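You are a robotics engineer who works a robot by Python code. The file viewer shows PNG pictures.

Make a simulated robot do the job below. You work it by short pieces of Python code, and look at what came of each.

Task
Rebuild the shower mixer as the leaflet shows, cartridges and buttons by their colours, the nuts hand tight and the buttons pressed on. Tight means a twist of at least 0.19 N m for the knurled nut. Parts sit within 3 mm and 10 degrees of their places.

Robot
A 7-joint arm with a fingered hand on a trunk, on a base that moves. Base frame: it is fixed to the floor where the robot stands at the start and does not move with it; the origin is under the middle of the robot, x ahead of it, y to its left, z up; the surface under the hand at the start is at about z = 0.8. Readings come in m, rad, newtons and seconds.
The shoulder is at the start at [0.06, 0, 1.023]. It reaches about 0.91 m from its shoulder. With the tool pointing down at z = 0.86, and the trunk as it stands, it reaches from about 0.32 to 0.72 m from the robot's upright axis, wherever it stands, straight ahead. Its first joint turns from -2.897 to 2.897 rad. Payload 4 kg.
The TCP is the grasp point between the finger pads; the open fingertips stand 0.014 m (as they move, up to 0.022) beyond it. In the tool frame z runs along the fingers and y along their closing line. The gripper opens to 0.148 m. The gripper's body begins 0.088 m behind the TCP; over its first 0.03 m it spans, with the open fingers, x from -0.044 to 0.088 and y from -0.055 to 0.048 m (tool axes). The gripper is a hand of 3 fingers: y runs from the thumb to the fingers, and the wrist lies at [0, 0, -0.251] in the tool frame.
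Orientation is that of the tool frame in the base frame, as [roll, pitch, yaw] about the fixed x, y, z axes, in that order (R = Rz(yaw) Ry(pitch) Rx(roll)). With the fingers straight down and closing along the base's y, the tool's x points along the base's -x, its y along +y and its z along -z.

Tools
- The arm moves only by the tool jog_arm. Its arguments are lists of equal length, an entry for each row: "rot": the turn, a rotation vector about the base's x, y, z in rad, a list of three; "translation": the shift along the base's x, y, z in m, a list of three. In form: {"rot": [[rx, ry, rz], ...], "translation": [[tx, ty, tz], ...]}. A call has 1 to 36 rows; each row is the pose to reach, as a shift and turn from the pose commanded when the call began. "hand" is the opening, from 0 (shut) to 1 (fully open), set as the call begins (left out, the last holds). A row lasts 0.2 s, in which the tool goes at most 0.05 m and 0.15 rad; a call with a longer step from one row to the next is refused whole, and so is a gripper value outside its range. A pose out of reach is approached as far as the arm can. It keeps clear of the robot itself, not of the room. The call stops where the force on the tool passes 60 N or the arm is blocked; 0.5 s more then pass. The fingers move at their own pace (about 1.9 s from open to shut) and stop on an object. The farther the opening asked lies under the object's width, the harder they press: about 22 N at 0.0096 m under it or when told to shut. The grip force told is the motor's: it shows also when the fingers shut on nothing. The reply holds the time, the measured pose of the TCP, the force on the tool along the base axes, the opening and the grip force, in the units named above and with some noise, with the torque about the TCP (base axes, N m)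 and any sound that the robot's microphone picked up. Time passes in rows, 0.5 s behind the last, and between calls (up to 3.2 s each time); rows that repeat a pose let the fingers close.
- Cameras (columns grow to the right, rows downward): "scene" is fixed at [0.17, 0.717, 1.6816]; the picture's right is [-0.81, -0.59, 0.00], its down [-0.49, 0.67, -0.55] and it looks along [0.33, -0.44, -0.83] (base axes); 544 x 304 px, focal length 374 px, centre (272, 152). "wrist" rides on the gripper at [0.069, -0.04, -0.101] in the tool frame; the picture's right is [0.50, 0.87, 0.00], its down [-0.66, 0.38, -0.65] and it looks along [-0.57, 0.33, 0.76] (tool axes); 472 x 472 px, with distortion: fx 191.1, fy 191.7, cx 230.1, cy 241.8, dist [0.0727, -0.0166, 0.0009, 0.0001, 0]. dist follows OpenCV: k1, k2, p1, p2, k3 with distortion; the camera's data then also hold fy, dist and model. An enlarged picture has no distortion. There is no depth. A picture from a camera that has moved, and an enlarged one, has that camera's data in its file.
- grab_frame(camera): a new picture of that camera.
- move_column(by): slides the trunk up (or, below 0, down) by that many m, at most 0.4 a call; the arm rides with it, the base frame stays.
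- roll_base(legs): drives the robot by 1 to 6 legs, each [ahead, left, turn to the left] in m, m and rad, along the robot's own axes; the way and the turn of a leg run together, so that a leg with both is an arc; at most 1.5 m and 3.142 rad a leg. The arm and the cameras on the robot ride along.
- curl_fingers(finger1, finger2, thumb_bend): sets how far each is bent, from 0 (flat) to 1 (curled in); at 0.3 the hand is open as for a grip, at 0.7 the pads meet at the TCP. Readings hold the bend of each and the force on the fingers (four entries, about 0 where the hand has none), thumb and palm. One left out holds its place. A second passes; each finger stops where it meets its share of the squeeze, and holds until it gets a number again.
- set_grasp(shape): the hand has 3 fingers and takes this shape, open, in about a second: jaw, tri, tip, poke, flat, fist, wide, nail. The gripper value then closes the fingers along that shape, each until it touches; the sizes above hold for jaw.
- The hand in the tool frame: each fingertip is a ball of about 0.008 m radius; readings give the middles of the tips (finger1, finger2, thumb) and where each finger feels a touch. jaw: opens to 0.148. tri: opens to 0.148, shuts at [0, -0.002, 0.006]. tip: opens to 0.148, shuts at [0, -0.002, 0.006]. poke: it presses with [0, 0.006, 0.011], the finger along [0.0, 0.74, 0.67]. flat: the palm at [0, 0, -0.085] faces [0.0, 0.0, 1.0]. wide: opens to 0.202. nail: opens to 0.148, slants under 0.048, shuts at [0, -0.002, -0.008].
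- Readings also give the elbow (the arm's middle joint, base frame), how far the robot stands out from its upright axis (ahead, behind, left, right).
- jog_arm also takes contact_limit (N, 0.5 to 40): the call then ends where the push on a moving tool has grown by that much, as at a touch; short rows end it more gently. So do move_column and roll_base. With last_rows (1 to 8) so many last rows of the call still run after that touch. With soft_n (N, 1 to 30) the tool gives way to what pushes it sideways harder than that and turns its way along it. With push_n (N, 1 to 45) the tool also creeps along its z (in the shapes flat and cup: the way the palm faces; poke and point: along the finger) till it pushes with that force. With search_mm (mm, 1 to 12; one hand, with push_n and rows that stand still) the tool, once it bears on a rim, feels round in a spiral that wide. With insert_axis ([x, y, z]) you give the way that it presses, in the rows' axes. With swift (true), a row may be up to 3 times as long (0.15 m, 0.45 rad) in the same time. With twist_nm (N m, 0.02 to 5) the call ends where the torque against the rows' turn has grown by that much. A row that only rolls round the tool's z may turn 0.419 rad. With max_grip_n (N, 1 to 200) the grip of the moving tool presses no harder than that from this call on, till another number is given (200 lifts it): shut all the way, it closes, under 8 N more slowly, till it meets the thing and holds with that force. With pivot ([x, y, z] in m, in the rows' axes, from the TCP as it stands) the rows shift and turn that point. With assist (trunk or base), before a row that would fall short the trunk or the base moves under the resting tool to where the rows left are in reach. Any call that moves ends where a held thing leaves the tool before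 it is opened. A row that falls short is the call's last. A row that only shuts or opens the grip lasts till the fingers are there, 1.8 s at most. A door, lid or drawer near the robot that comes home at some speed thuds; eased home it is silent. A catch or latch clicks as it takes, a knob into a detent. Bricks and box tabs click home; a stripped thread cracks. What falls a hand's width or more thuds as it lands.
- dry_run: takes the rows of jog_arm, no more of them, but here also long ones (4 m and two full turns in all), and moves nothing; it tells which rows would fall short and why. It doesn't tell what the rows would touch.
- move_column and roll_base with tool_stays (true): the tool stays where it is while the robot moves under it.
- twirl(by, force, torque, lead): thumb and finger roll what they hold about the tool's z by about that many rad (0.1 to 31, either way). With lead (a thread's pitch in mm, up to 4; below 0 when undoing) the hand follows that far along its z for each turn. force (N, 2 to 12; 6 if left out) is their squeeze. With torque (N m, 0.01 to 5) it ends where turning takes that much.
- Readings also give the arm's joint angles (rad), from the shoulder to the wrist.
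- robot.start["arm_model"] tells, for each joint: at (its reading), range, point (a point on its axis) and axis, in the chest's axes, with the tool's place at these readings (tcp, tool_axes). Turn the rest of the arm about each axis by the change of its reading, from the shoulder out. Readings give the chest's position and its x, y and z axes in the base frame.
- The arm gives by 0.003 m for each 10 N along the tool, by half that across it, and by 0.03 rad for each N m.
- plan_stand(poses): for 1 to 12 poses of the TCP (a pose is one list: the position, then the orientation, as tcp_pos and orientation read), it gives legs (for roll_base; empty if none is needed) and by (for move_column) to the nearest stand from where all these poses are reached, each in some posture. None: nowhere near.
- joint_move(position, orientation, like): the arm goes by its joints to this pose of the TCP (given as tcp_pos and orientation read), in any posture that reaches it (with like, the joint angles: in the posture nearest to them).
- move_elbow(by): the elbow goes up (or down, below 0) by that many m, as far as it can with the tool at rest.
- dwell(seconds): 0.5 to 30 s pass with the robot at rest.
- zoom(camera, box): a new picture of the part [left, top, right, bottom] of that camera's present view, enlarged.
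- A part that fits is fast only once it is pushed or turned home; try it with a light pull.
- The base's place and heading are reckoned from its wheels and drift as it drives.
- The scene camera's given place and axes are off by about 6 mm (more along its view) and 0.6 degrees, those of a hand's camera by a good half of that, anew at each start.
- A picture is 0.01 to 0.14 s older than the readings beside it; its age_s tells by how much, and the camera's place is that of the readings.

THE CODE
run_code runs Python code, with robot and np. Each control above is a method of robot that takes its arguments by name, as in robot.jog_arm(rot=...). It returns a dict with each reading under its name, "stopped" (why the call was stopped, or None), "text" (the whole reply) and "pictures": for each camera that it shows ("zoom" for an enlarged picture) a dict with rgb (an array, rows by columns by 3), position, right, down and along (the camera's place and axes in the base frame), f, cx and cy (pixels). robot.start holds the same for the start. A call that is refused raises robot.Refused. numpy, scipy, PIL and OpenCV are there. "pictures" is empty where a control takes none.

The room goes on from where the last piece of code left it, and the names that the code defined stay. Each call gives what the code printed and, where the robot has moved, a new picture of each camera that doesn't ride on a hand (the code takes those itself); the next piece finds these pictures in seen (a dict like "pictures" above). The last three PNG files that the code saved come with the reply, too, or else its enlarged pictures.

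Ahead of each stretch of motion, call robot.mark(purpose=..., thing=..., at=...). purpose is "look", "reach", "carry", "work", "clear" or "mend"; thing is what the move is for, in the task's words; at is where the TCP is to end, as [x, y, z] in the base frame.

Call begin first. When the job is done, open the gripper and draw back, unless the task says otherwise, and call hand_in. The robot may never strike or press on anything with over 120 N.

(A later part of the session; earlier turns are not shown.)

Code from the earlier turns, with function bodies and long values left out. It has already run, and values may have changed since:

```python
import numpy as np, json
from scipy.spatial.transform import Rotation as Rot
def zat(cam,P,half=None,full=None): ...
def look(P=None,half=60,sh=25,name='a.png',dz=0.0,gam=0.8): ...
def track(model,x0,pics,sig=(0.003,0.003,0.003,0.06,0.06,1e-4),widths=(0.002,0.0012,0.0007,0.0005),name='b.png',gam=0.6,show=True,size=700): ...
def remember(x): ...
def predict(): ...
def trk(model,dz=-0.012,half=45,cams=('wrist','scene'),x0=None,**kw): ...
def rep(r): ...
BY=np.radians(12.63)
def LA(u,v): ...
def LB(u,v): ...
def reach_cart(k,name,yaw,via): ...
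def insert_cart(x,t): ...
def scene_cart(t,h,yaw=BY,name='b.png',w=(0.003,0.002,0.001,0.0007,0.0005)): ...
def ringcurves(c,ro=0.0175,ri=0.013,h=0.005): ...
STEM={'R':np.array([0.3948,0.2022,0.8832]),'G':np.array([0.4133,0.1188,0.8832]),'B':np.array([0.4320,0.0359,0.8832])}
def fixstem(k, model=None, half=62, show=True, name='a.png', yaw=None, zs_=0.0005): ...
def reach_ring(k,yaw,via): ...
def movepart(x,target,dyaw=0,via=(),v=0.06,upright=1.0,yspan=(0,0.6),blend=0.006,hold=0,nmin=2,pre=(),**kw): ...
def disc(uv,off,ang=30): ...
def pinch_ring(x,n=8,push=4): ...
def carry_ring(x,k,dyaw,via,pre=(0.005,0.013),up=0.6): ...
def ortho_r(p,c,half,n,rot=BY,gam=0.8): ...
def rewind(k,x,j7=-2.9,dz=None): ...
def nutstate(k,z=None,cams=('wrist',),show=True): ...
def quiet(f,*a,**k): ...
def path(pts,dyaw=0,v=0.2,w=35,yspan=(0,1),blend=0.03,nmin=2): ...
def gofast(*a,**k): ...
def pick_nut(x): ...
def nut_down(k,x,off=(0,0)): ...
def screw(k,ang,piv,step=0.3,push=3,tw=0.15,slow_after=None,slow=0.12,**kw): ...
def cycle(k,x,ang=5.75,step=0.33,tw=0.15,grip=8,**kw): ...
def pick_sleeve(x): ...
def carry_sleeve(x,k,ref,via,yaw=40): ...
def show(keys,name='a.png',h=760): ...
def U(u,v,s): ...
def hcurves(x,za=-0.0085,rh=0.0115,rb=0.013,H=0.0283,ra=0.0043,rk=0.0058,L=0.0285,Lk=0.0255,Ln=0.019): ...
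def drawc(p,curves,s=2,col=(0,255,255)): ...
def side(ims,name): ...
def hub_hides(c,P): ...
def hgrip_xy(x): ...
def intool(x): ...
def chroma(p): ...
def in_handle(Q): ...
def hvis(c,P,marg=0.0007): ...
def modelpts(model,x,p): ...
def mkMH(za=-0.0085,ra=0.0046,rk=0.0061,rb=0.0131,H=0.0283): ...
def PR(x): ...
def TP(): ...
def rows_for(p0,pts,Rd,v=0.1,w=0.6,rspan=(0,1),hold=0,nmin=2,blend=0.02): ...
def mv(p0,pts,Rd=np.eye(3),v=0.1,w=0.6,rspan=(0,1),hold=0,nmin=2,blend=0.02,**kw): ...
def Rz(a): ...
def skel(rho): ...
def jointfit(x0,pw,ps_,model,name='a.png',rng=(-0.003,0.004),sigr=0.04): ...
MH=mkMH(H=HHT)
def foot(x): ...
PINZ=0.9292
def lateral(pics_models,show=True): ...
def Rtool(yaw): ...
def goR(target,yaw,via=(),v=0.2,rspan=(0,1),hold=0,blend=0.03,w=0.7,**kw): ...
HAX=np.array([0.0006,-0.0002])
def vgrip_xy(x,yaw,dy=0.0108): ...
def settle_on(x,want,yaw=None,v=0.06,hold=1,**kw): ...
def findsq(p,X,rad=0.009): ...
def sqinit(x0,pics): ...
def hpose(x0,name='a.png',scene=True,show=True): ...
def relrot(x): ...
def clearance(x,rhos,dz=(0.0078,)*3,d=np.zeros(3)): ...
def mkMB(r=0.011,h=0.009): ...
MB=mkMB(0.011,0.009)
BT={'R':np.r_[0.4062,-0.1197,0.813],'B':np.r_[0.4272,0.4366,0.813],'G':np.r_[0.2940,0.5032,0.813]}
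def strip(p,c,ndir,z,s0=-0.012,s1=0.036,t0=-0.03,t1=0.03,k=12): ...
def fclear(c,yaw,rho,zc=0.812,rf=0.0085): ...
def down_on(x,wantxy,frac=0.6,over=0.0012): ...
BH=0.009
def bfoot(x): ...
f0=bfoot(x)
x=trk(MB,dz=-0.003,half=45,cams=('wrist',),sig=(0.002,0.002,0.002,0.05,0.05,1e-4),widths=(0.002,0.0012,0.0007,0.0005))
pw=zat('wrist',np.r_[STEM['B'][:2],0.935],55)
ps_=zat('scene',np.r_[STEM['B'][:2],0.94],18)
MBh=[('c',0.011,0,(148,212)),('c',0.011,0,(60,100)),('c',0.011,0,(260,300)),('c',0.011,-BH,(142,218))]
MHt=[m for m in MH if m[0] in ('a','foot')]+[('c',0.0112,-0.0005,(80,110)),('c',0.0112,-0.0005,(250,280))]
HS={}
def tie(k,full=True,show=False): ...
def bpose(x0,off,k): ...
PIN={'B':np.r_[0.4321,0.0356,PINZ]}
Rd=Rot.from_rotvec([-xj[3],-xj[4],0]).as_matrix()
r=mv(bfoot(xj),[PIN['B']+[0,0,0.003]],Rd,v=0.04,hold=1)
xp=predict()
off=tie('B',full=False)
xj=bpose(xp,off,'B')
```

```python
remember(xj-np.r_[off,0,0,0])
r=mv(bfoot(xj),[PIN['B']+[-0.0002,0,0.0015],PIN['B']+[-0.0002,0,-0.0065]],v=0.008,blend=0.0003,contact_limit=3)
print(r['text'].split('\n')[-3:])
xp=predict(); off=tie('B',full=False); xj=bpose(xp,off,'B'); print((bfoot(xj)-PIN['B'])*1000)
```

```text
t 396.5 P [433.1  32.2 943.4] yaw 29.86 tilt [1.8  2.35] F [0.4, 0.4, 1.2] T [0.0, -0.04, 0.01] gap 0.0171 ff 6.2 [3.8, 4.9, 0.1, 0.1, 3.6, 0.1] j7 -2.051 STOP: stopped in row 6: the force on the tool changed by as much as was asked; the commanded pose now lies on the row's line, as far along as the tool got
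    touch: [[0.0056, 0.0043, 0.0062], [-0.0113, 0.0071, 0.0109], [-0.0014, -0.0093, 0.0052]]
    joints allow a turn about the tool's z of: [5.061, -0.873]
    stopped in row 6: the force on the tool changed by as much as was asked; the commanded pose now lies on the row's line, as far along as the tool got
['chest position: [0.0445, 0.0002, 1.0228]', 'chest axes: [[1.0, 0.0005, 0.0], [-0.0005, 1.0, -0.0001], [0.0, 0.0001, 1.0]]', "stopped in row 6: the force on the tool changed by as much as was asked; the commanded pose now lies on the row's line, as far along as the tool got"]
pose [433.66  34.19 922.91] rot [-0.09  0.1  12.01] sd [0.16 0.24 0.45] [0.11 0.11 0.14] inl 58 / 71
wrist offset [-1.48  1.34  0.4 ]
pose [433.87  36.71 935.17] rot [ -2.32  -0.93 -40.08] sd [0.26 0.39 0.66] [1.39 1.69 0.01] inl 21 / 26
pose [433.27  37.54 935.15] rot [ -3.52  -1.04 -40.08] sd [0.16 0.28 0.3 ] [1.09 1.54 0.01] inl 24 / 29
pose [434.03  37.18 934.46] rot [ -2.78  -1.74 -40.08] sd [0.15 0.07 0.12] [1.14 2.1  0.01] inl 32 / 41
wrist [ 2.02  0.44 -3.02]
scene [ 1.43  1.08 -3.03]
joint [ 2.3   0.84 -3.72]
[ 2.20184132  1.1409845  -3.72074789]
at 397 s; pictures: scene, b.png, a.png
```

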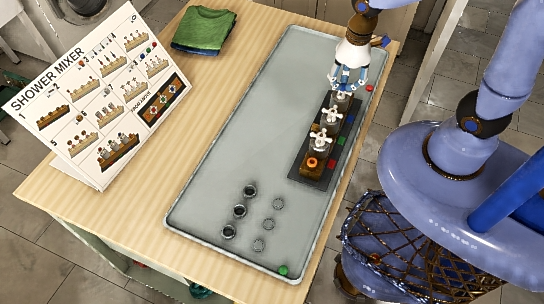

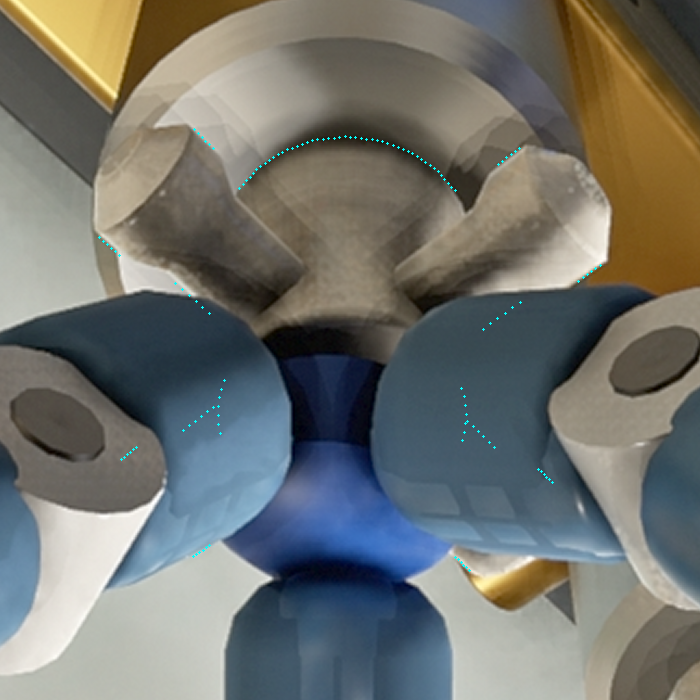

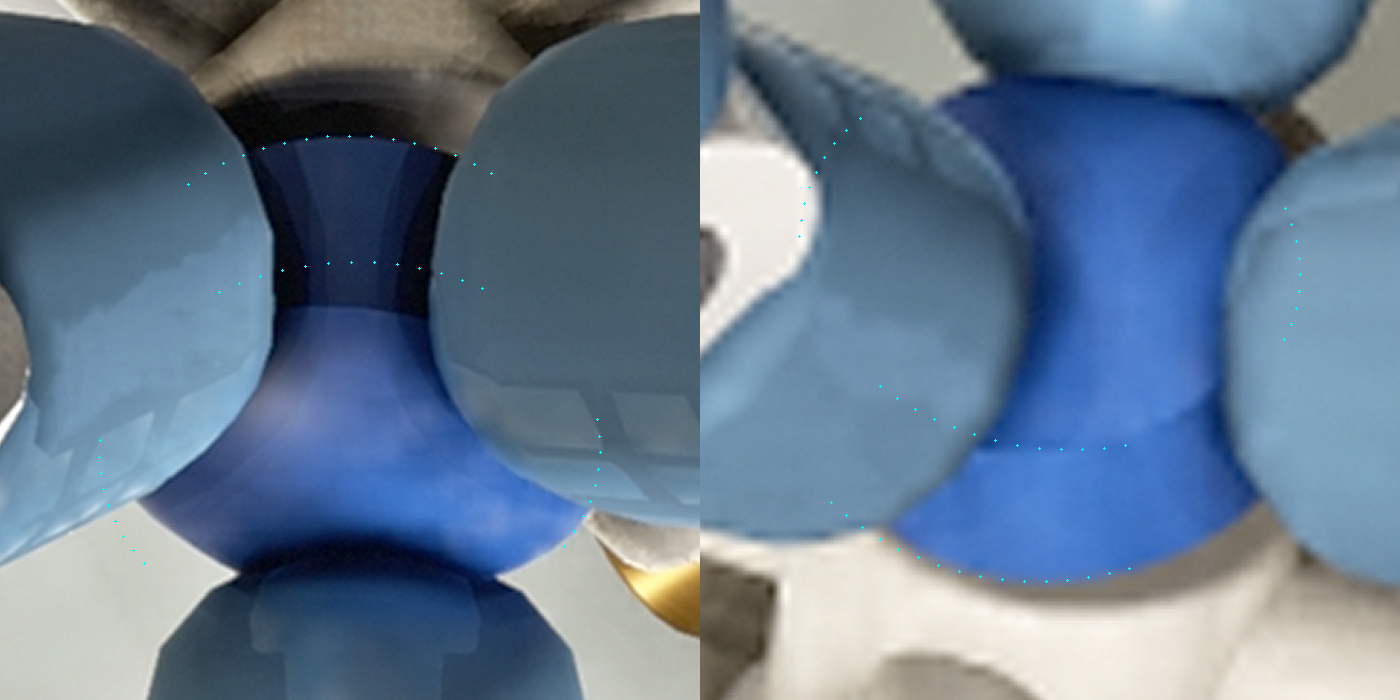

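```python
pw=zat('wrist',np.r_[STEM['B'][:2],0.931],36); pw['position']=np.array(pw['position'])+off
ps_=zat('scene',np.r_[STEM['B'][:2],0.931],10)
side([drawc(pw,[],2),drawc(ps_,[],3).crop((350,0,1300,912))],'b.png')
MBn=[('c',0.011,0,(160,200)),('c',0.011,0,(45,65)),('c',0.011,0,(295,315)),('c',0.011,-BH,(150,210))]
a=np.radians(60)
for t_ in (10,15,20):
    y=np.r_[0.4335+0.0001*t_*np.cos(a),0.0365+0.0001*t_*np.sin(a),0.9355,-np.radians(t_)*np.sin(a),np.radians(t_)*np.cos(a),0]
    yj=track(MBn,y,[pw,ps_],sig=(0.002,0.002,0.002,0.1,0.1,1e-4),widths=(0.002,0.0015,0.001,0.0007,0.0005,0.0004),name='a.png',show=t_==15)
    print((bfoot(yj)-PIN['B'])*1000)
```

```text
pose [433.99  37.08 934.3 ] rot [-12.08  12.22  -0.  ] sd [0.11 0.07 0.12] [0.53 0.69 0.01] inl 50 / 51
[-0.00482235 -0.3849551  -3.50039007]
pose [434.    37.08 934.28] rot [-12.13  12.36  -0.  ] sd [0.11 0.07 0.12] [0.53 0.7  0.01] inl 48 / 49
[-0.01083974 -0.39703392 -3.50905568]
pose [433.97  37.07 934.31] rot [-12.22  12.29   0.  ] sd [0.1  0.07 0.12] [0.52 0.69 0.01] inl 48 / 50
[-0.02603413 -0.41843007 -3.48089876]
at 397 s; pictures: b.png, a.png
```

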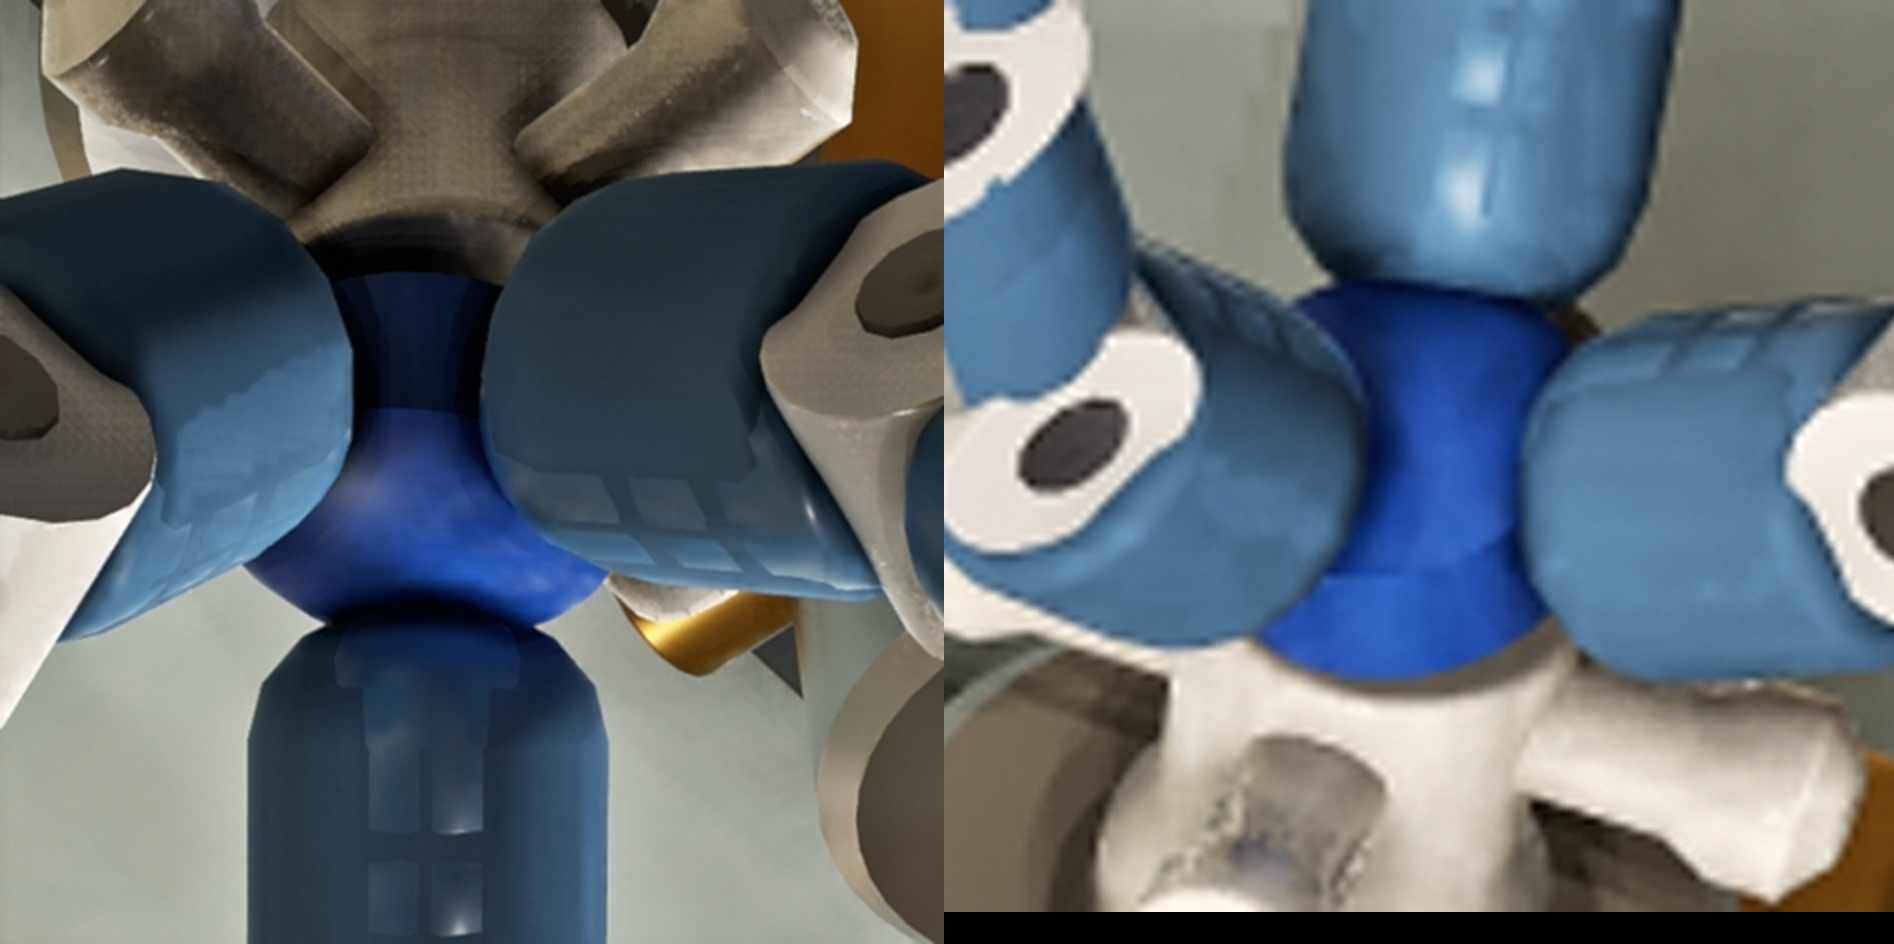

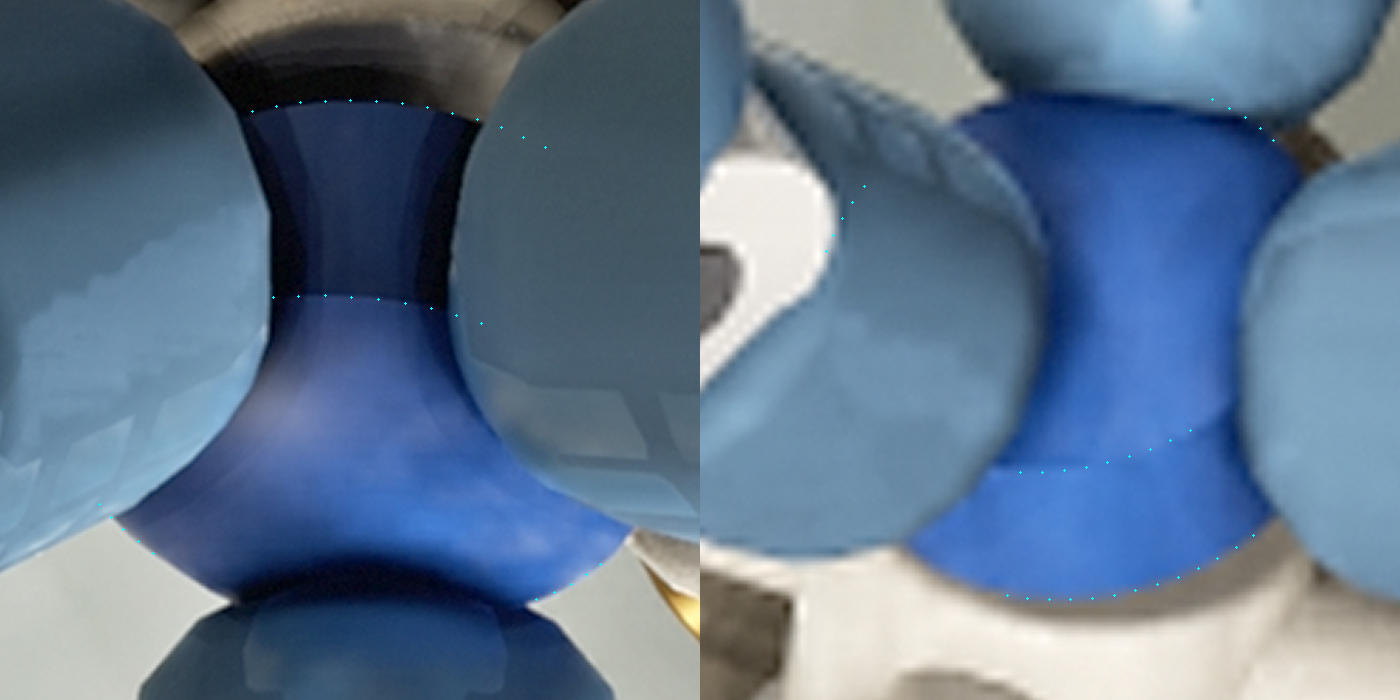

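```python
P,R=TP()
robot.mark(purpose='clear',thing='blue button',at=[STEM['B'][0],STEM['B'][1],0.956])
tr=[[0,0,0],[0,0,0],[0,0,0.004],[0,0,0.012]]
r=robot.jog_arm(rot=[[0,0,0]]*4,translation=tr,hand=0.030/0.148); rep(r); print(r['fingertips'])
off=tie('B',full=False); xj=bpose(np.r_[PIN['B'][:2],0.9335,0,0,0]-np.r_[off,0,0,0],off,'B'); print((bfoot(xj)-PIN['B'])*1000)
pw=zat('wrist',np.r_[STEM['B'][:2],0.931],36); ps_=zat('scene',np.r_[STEM['B'][:2],0.931],10)
side([drawc(pw,[],2),drawc(ps_,[],3).crop((350,0,1300,912))],'c.png')
```

```text
t 398.5 P [433.   32.8 956.9] yaw 29.89 tilt [1.87 2.28] F [0.2, -0.8, -0.2] T [-0.03, 0.02, 0.01] gap 0.0302 ff 0.1 [0.0, 0.1, 0.0, 0.1, 0.1, 0.0] j7 -2.053  
    joints allow a turn about the tool's z of: [5.061, -0.873]
[[0.0204, 0.0111, 0.0067], [-0.0202, 0.0109, 0.0064], [0.0, -0.0225, 0.0053]]
pose [434.22  35.32 923.13] rot [-0.07  0.12 11.81] sd [0.19 0.3  0.55] [0.11 0.11 0.12] inl 61 / 75
wrist offset [-2.05  0.21  0.18]
pose [431.82  36.07 933.37] rot [-1.97  0.14  0.  ] sd [0.17 0.25 0.47] [0.81 0.99 0.01] inl 45 / 46
pose [432.03  36.9  933.34] rot [-2.28 -0.04  0.  ] sd [0.14 0.28 0.3 ] [0.85 1.42 0.01] inl 33 / 38
pose [432.04  36.37 932.79] rot [-2.1   0.17  0.  ] sd [0.06 0.05 0.08] [0.61 0.81 0.01] inl 77 / 79
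wrist [-0.2  -0.14 -4.83]
scene [ 0.04  0.65 -4.86]
joint [ 0.01  0.15 -5.4 ]
[-0.09107331  0.44512207 -5.40326087]
at 399 s; pictures: scene, b.png, a.png, c.png
```

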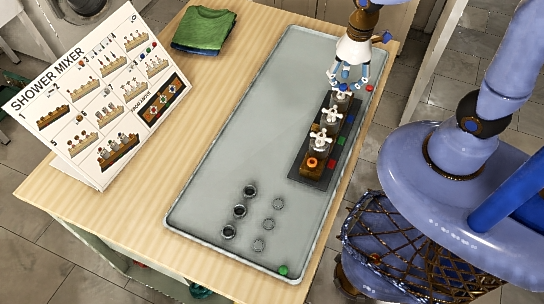

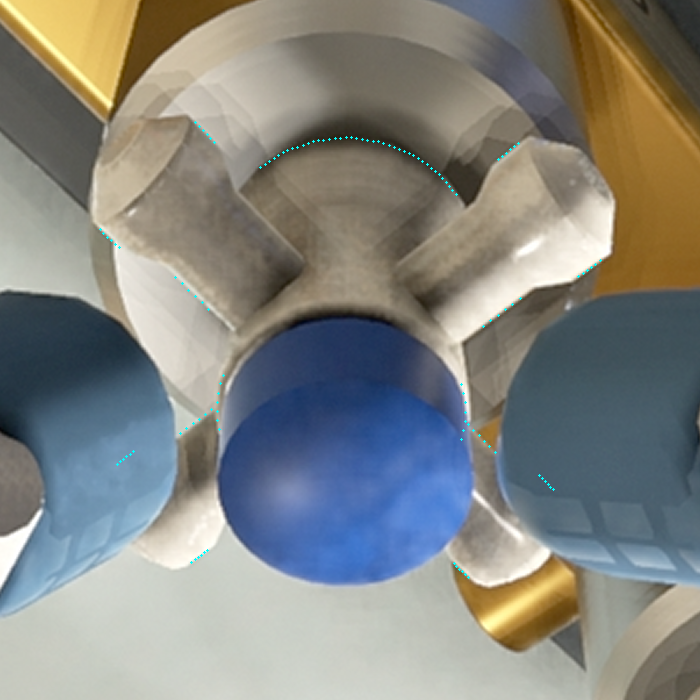

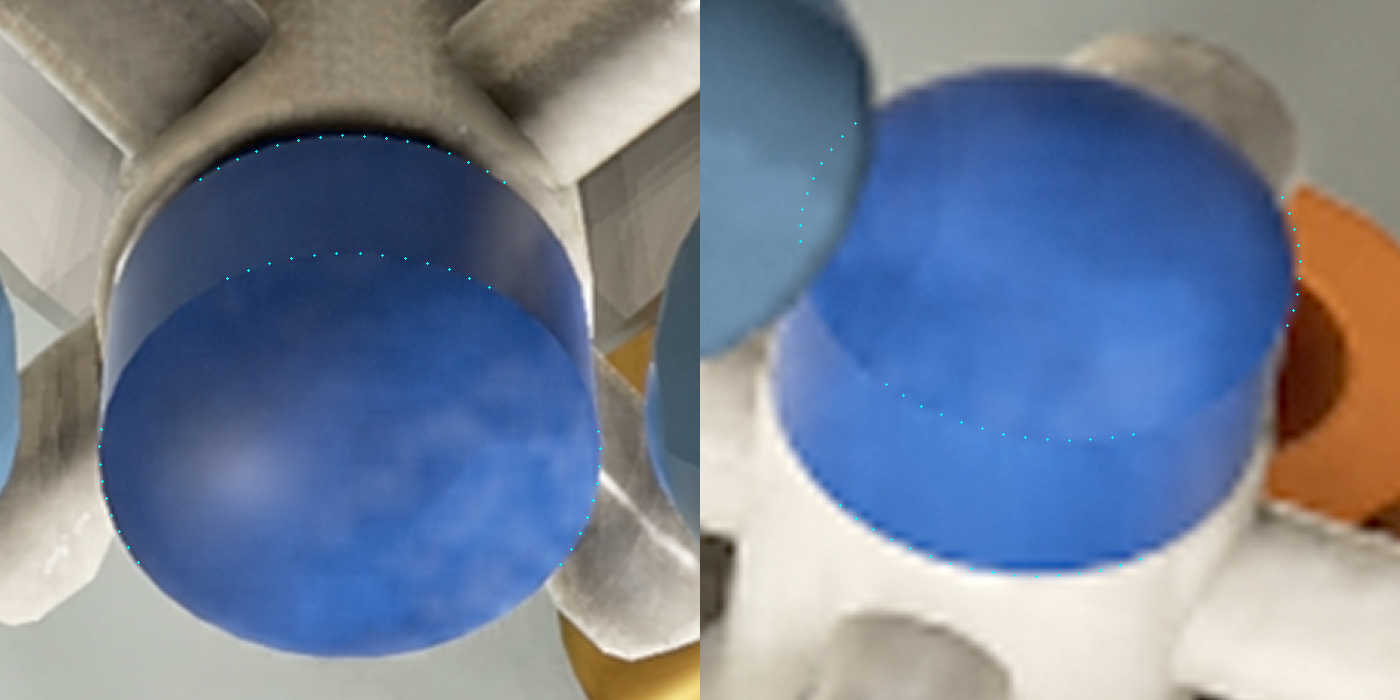

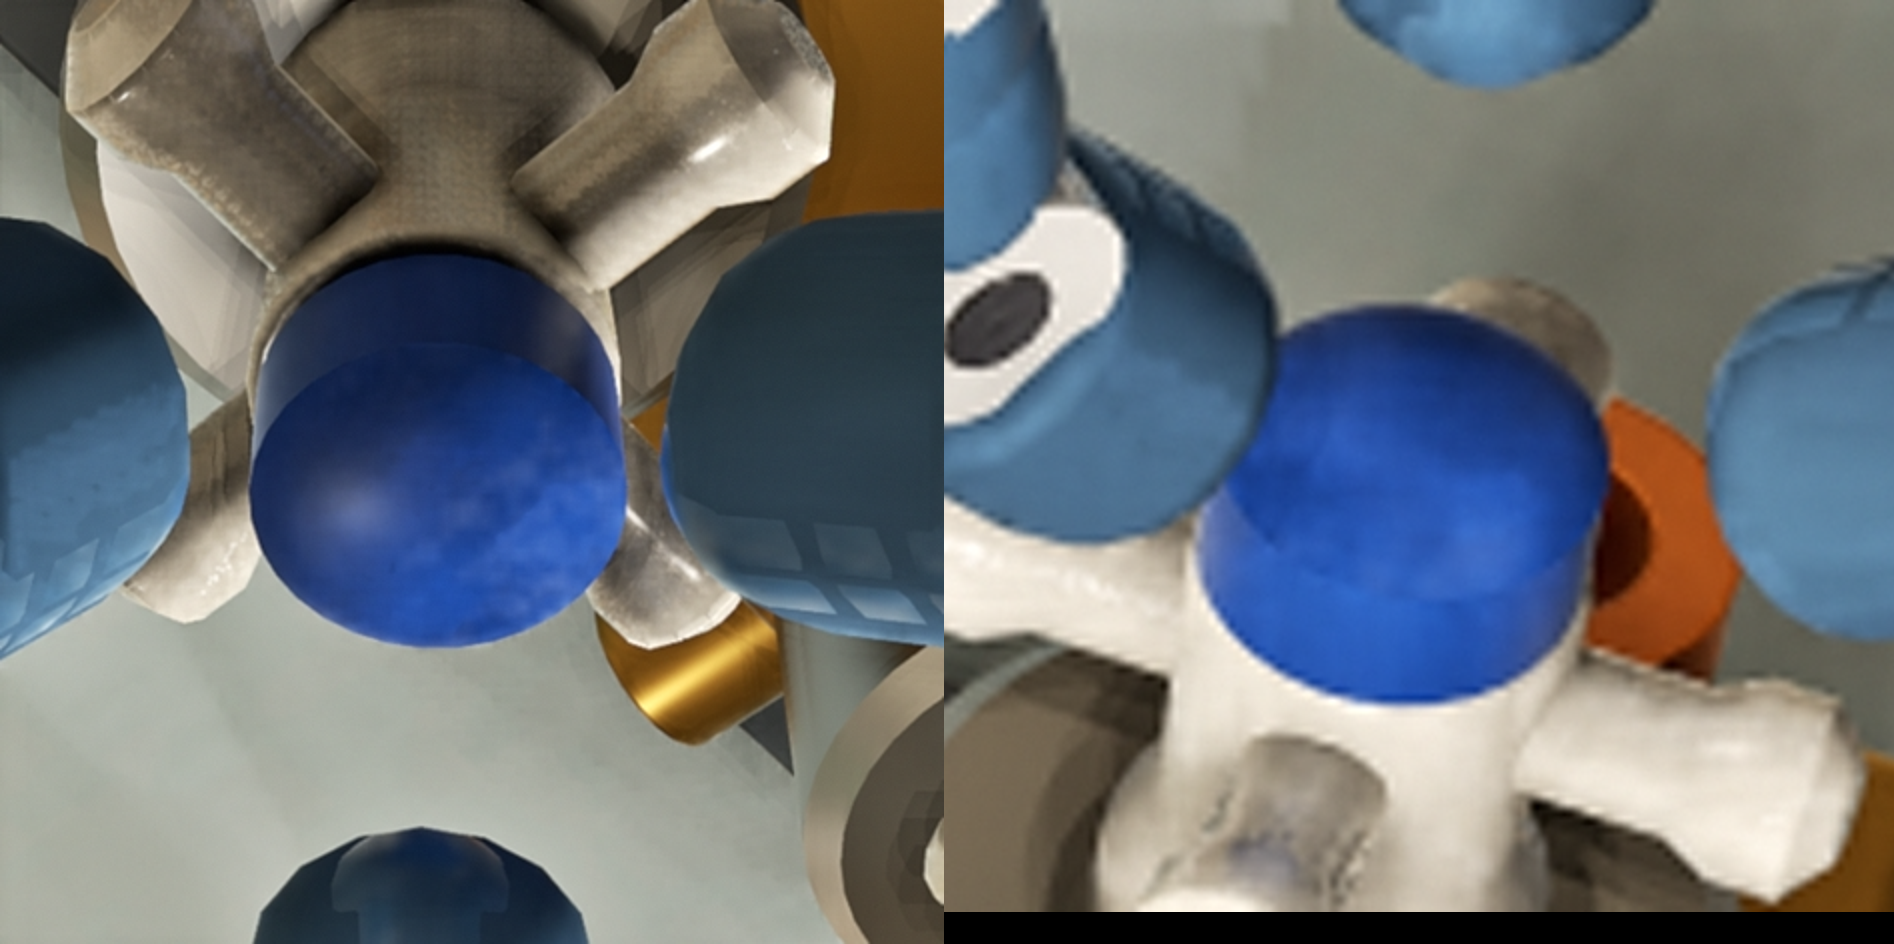

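```python
def nest_over(k,xy,off,yaw,z=0.9555,v=0.03):
    P,R=TP(); n0=P+R@np.r_[HAX,0.012]
    return mv(n0,[np.r_[np.array(xy)-off[:2],z-0.012-off[2]]],Rtool(yaw)@R.T,v=v,nmin=2,hold=1,hand=0.0,max_grip_n=200)
robot.mark(purpose='work',thing='blue button: press it on',at=[STEM['B'][0],STEM['B'][1],0.950])
r=nest_over('B',[0.43205,0.0361],off,30); print(r['fingertips'])
off=tie('B',full=False)
P,R=TP(); print('nest',(P+off+R@np.r_[HAX,0.012]-PIN['B'])*1000)
pw=zat('wrist',np.r_[STEM['B'][:2],0.936],40); ps_=zat('scene',np.r_[STEM['B'][:2],0.936],12)
side([drawc(pw,[],2),drawc(ps_,[],3).crop((350,0,1300,912))],'c.png')
```

```text
t 399.6 P [432.9  36.5 954.5] yaw 29.8 tilt [-0.09  0.24] F [0.0, -0.5, -1.0] T [-0.01, 0.0, 0.0] gap 0.0048 ff 0.1 [0.0, 0.0, 0.0, 0.1, 0.0, 0.0] j7 -1.983  
    joints allow a turn about the tool's z of: [4.887, -0.873]
[[0.0099, 0.0063, 0.0056], [-0.0114, 0.0057, 0.006], [0.0003, -0.0083, 0.0059]]
pose [433.02  35.75 921.45] rot [-0.02  0.07 11.52] sd [0.19 0.27 0.6 ] [0.11 0.11 0.18] inl 46 / 64
wrist offset [-0.84 -0.22  1.86]
nest [-0.49160692  0.23173061 15.18761423]
at 400 s; pictures: scene, b.png, c.png
```

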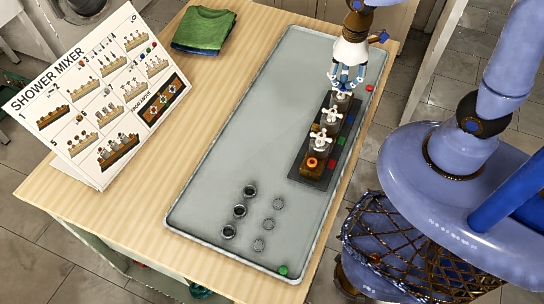

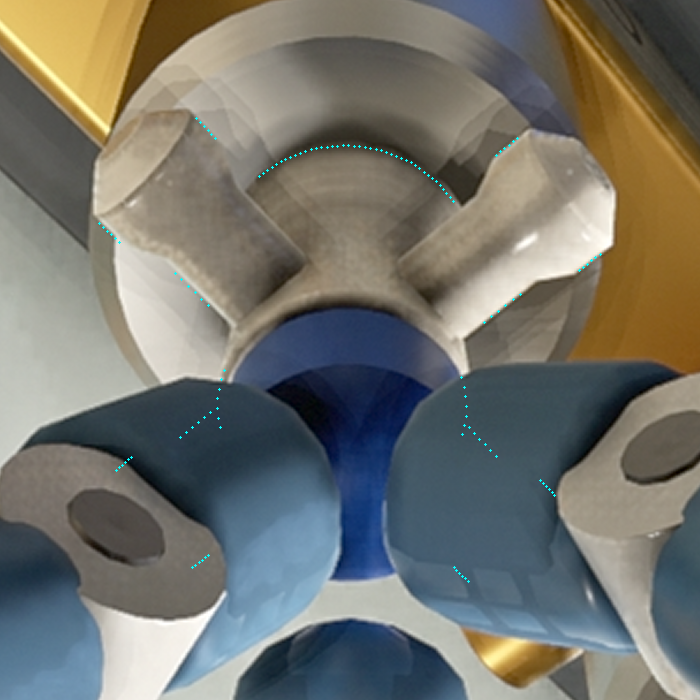

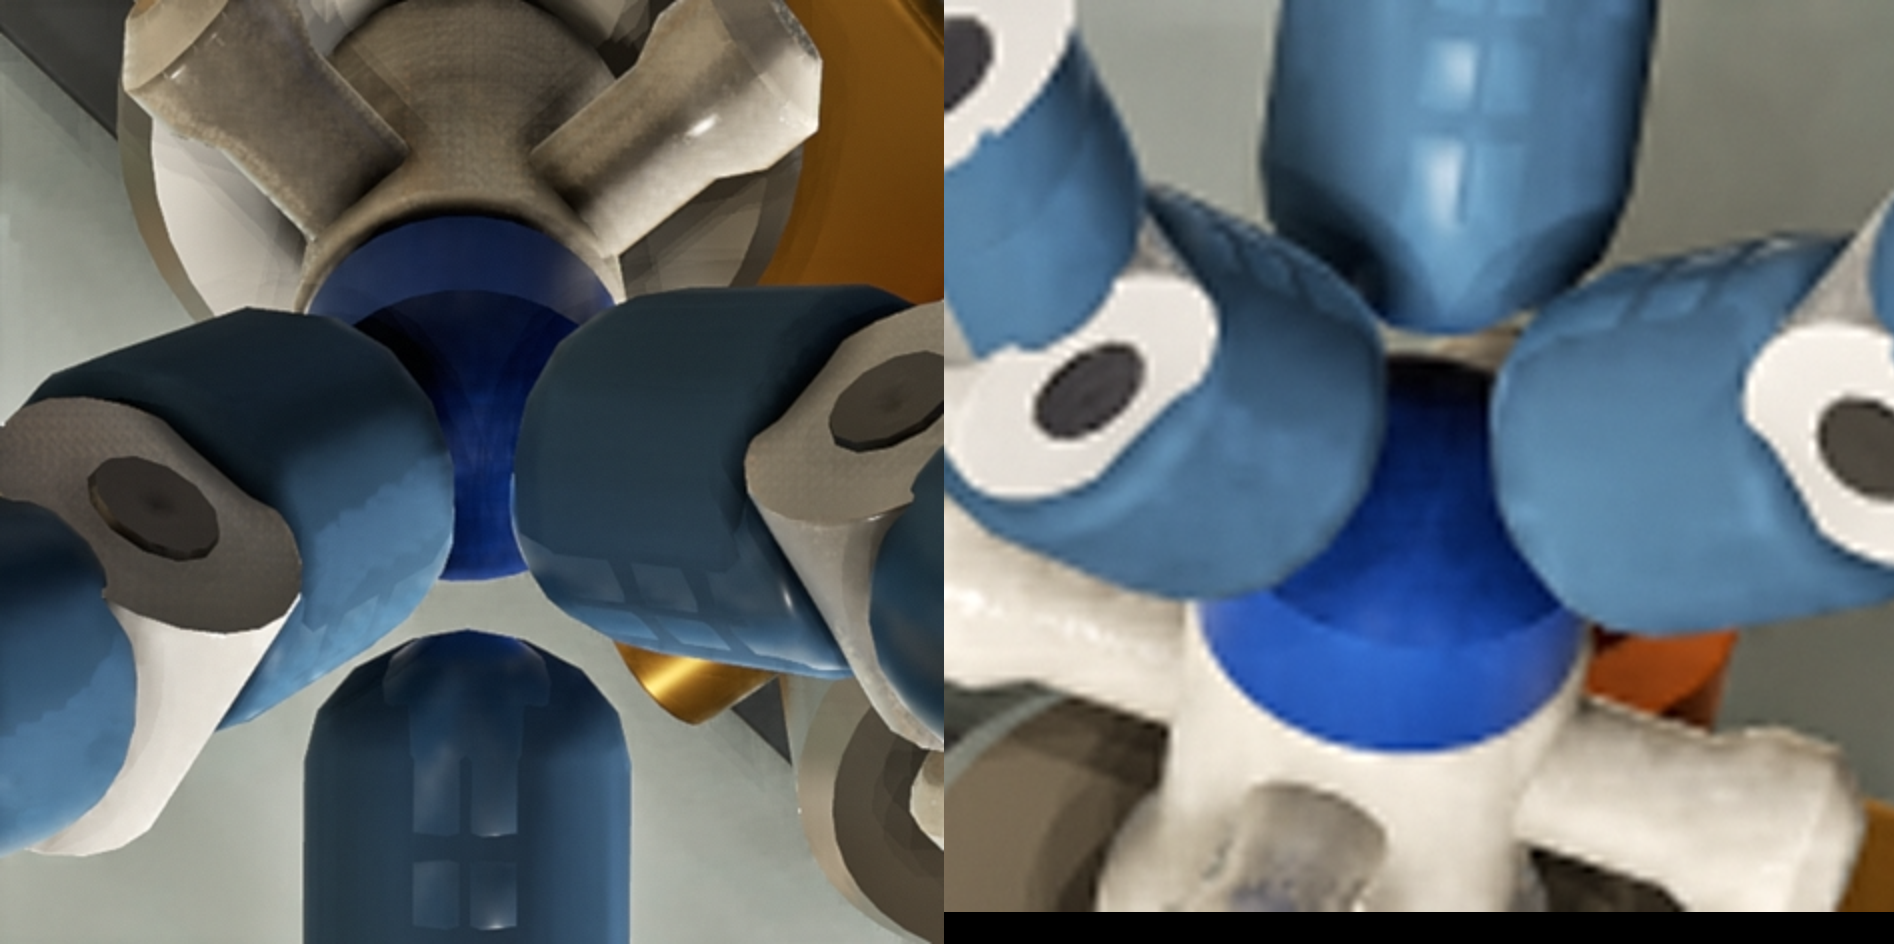

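```python
r=robot.jog_arm(rot=[[0,0,0]]*3,translation=[[0,0,0]]*3,push_n=20); rep(r); print(r['text']); print(r.keys())
pw=zat('wrist',np.r_[STEM['B'][:2],0.932],40); ps_=zat('scene',np.r_[STEM['B'][:2],0.932],12)
side([drawc(pw,[],2),drawc(ps_,[],3).crop((350,0,1300,912))],'c.png')
```

```text
t 400.6 P [431.8  36.8 951.2] yaw 29.85 tilt [0.07 0.25] F [1.0, -1.0, 18.0] T [-0.02, 0.02, 0.02] gap 0.0 ff 4.7 [0.0, 0.0, 0.0, 0.0, 0.1, 0.0] j7 -1.979  
    mean force: [-0.33, 0.29, 14.42]
    joints allow a turn about the tool's z of: [4.887, -1.047]
    heard: snap
time_s: 400.6
tcp_pos: [0.434, 0.0366, 0.9525]
orientation: [3.138, 0.001, -2.62]
force: [1.0, -1.0, 18.0]
mean force: [-0.33, 0.29, 14.42]
ft_torque: [-0.02, 0.02, 0.02]
finger_gap: 0.0
finger_force: 4.7
shape: jaw
bend: [0.7, 0.7, 0.7]
finger forces: [0.0, 0.0, 0.0, 0.0, 0.1, 0.0]
fingertips: [[0.0053, 0.0043, 0.0066], [-0.0067, 0.0061, 0.0059], [0.0004, -0.005, 0.0056]]
joint angles: [0.164, 0.026, 0.272, 2.157, -0.003, 0.958, -1.979]
elbow: [0.1525, 0.0018, 1.3614]
joints allow a turn about the tool's z of: [4.887, -1.047]
trunk travel left (down, up): [-0.458, 0.132]
robot x, y, heading: [0.0447, -0.0006, 0.001]
stands out: [0.437, 0.317, 0.328, 0.261]
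chest position: [0.0445, -0.0004, 1.023]
chest axes: [[1.0, 0.0005, 0.0007], [-0.0005, 1.0, 0.0], [-0.0007, 0.0, 1.0]]
heard: snap
dict_keys(['stopped', 'text', 'time_s', 'tcp_pos', 'orientation', 'force', 'mean force', 'ft_torque', 'finger_gap', 'finger_force', 'shape', 'bend', 'finger forces', 'fingertips', 'joint angles', 'elbow', "joints allow a turn about the tool's z of", 'trunk travel left (down, up)', 'robot x, y, heading', 'stands out', 'chest position', 'chest axes', 'heard', 'pictures'])
at 401 s; pictures: scene, c.png
```

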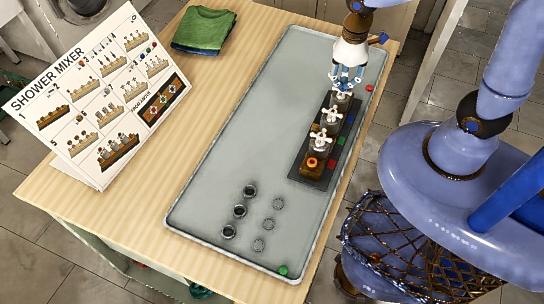

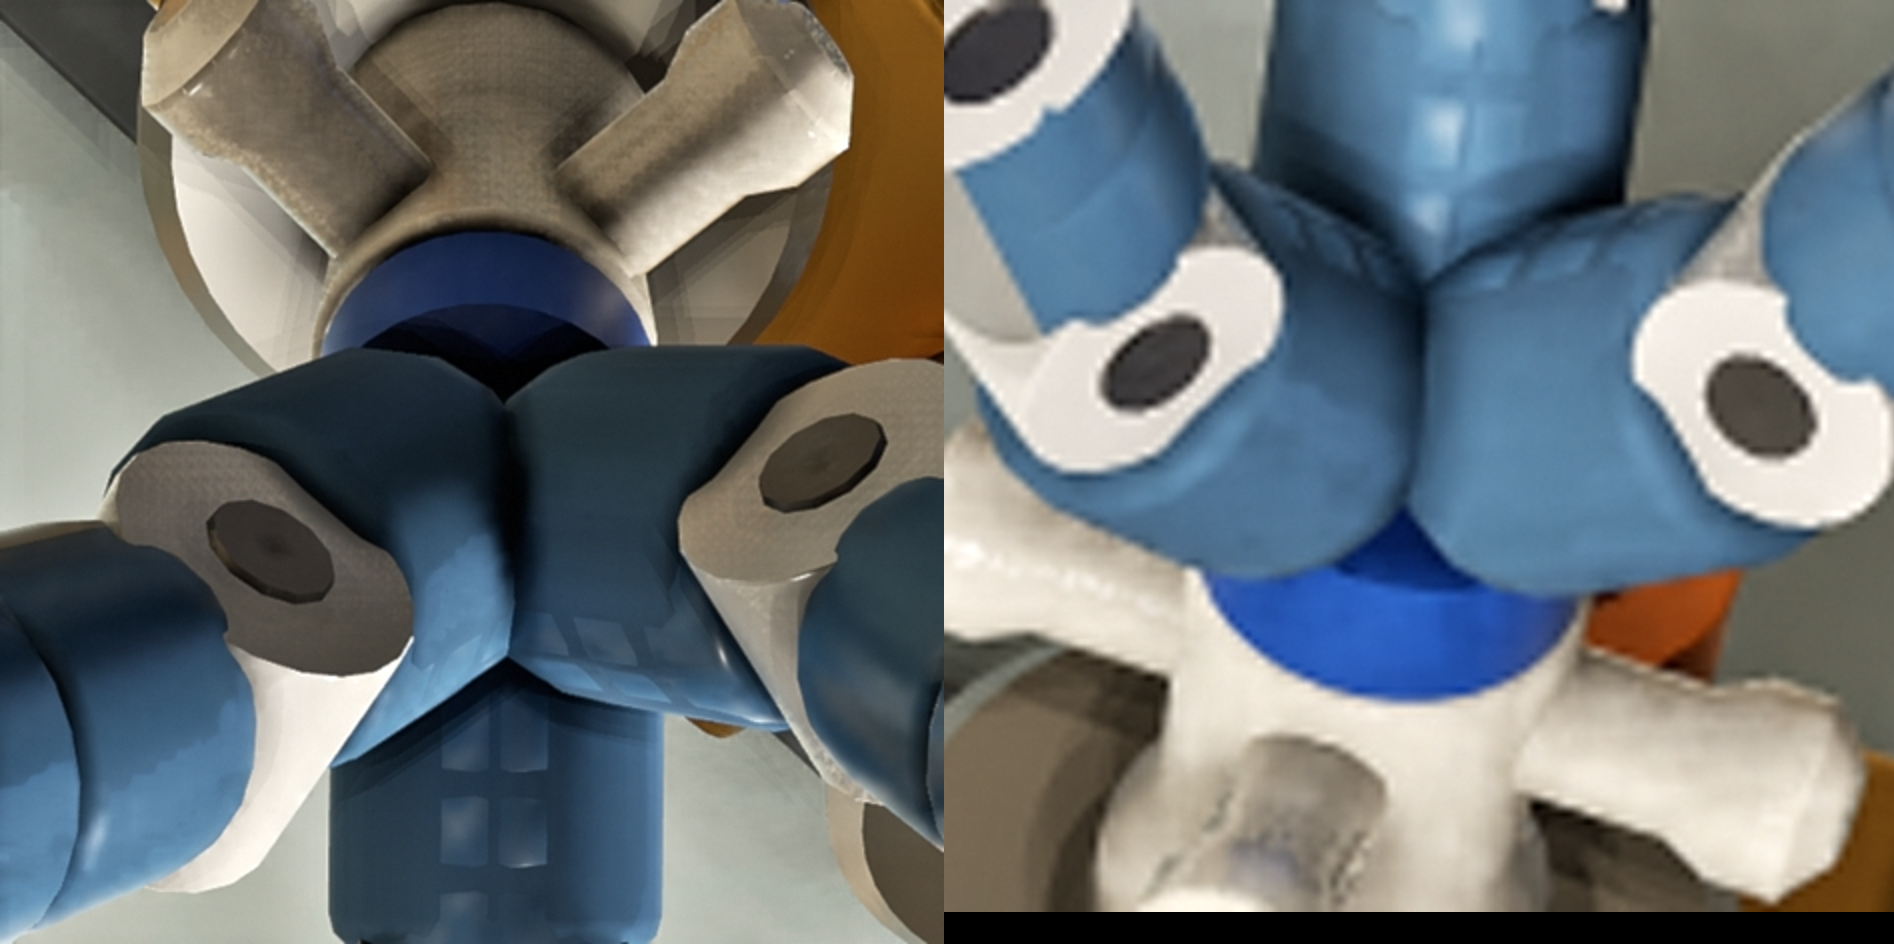

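```python
P,_=TP()
robot.mark(purpose='clear',thing='blue button',at=[P[0],P[1],P[2]+0.015])
mv(P,[P+[0,0,0.020]],v=0.06)
off=tie('B',full=False); xj=bpose(np.r_[PIN['B'][:2],0.9325,0,0,0]-np.r_[off,0,0,0],off,'B')
WR=HAX+0.008*np.array([0.866,-0.5]); yr=-17.37
g=BT['R'][:2]-(Rtool(yr)@np.r_[WR,0])[:2]
robot.mark(purpose='reach',thing='red button',at=[g[0],g[1],0.821])
goR([g[0],g[1],0.845],yr,via=[[0.425,-0.075,0.945]],rspan=(0.0,0.75),hand=0.033/0.148,hold=1,v=0.16)
x=trk(MB,dz=-0.003,half=40,x0=np.r_[BT['R'],0,0,0],cams=('wrist',),sig=(0.002,0.002,0.001,0.002,0.002,1e-4))
look(x[:3],half=100,sh=25,name='c.png'); print(WR*1000)
```

```text
t 401.5 P [433.1  37.2 964.8] yaw 29.94 tilt [-0.18  0.37] F [0.6, 0.2, -0.4] T [-0.02, 0.04, 0.02] gap 0.0 ff 11.5 [0.1, 0.1, 0.0, 0.0, 0.0, 0.1] j7 -1.988  
    joints allow a turn about the tool's z of: [4.887, -0.873]
pose [432.24  36.12 922.23] rot [-0.04  0.1  12.16] sd [0.16 0.26 0.62] [0.11 0.11 0.13] inl 60 / 76
wrist offset [-0.06 -0.58  1.08]
pose [432.32  35.65 932.5 ] rot [-2.81  0.48 -0.  ] sd [0.21 0.35 0.83] [1.06 1.33 0.01] inl 30 / 31
pose [432.42  35.38 932.51] rot [ 0.27  0.47 -0.  ] sd [0.14 0.28 0.3 ] [0.92 1.33 0.01] inl 34 / 36
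pose [432.26  35.74 932.89] rot [ 0.25  0.96 -0.  ] sd [0.07 0.06 0.09] [0.6  0.89 0.01] inl 63 / 64
wrist [ 0.25 -0.69 -5.69]
scene [ 0.35 -0.48 -5.69]
joint [ 0.1  -0.12 -5.31]
t 404.2 P [ 415.3 -119.9  844.7] yaw -17.12 tilt [-0.07  0.06] F [0.0, 0.4, -0.1] T [0.01, -0.03, -0.04] gap 0.0333 ff 0.1 [0.0, 0.0, 0.0, 0.1, 0.0, 0.0] j7 -1.628  
    joints allow a turn about the tool's z of: [5.76, -2.443]
pred [ 406.2 -119.7  813. ] [0. 0. 0.]
pose [ 406.81 -120.83  812.67] rot [ 0. -0. -0.] sd [0.23 0.07 0.55] [0.11 0.11 0.01] inl 54 / 62
in tool [ 7.76 -3.43 32.06]
[ 7.528 -4.2  ]
at 404 s; pictures: scene, a.png, b.png, c.png
```

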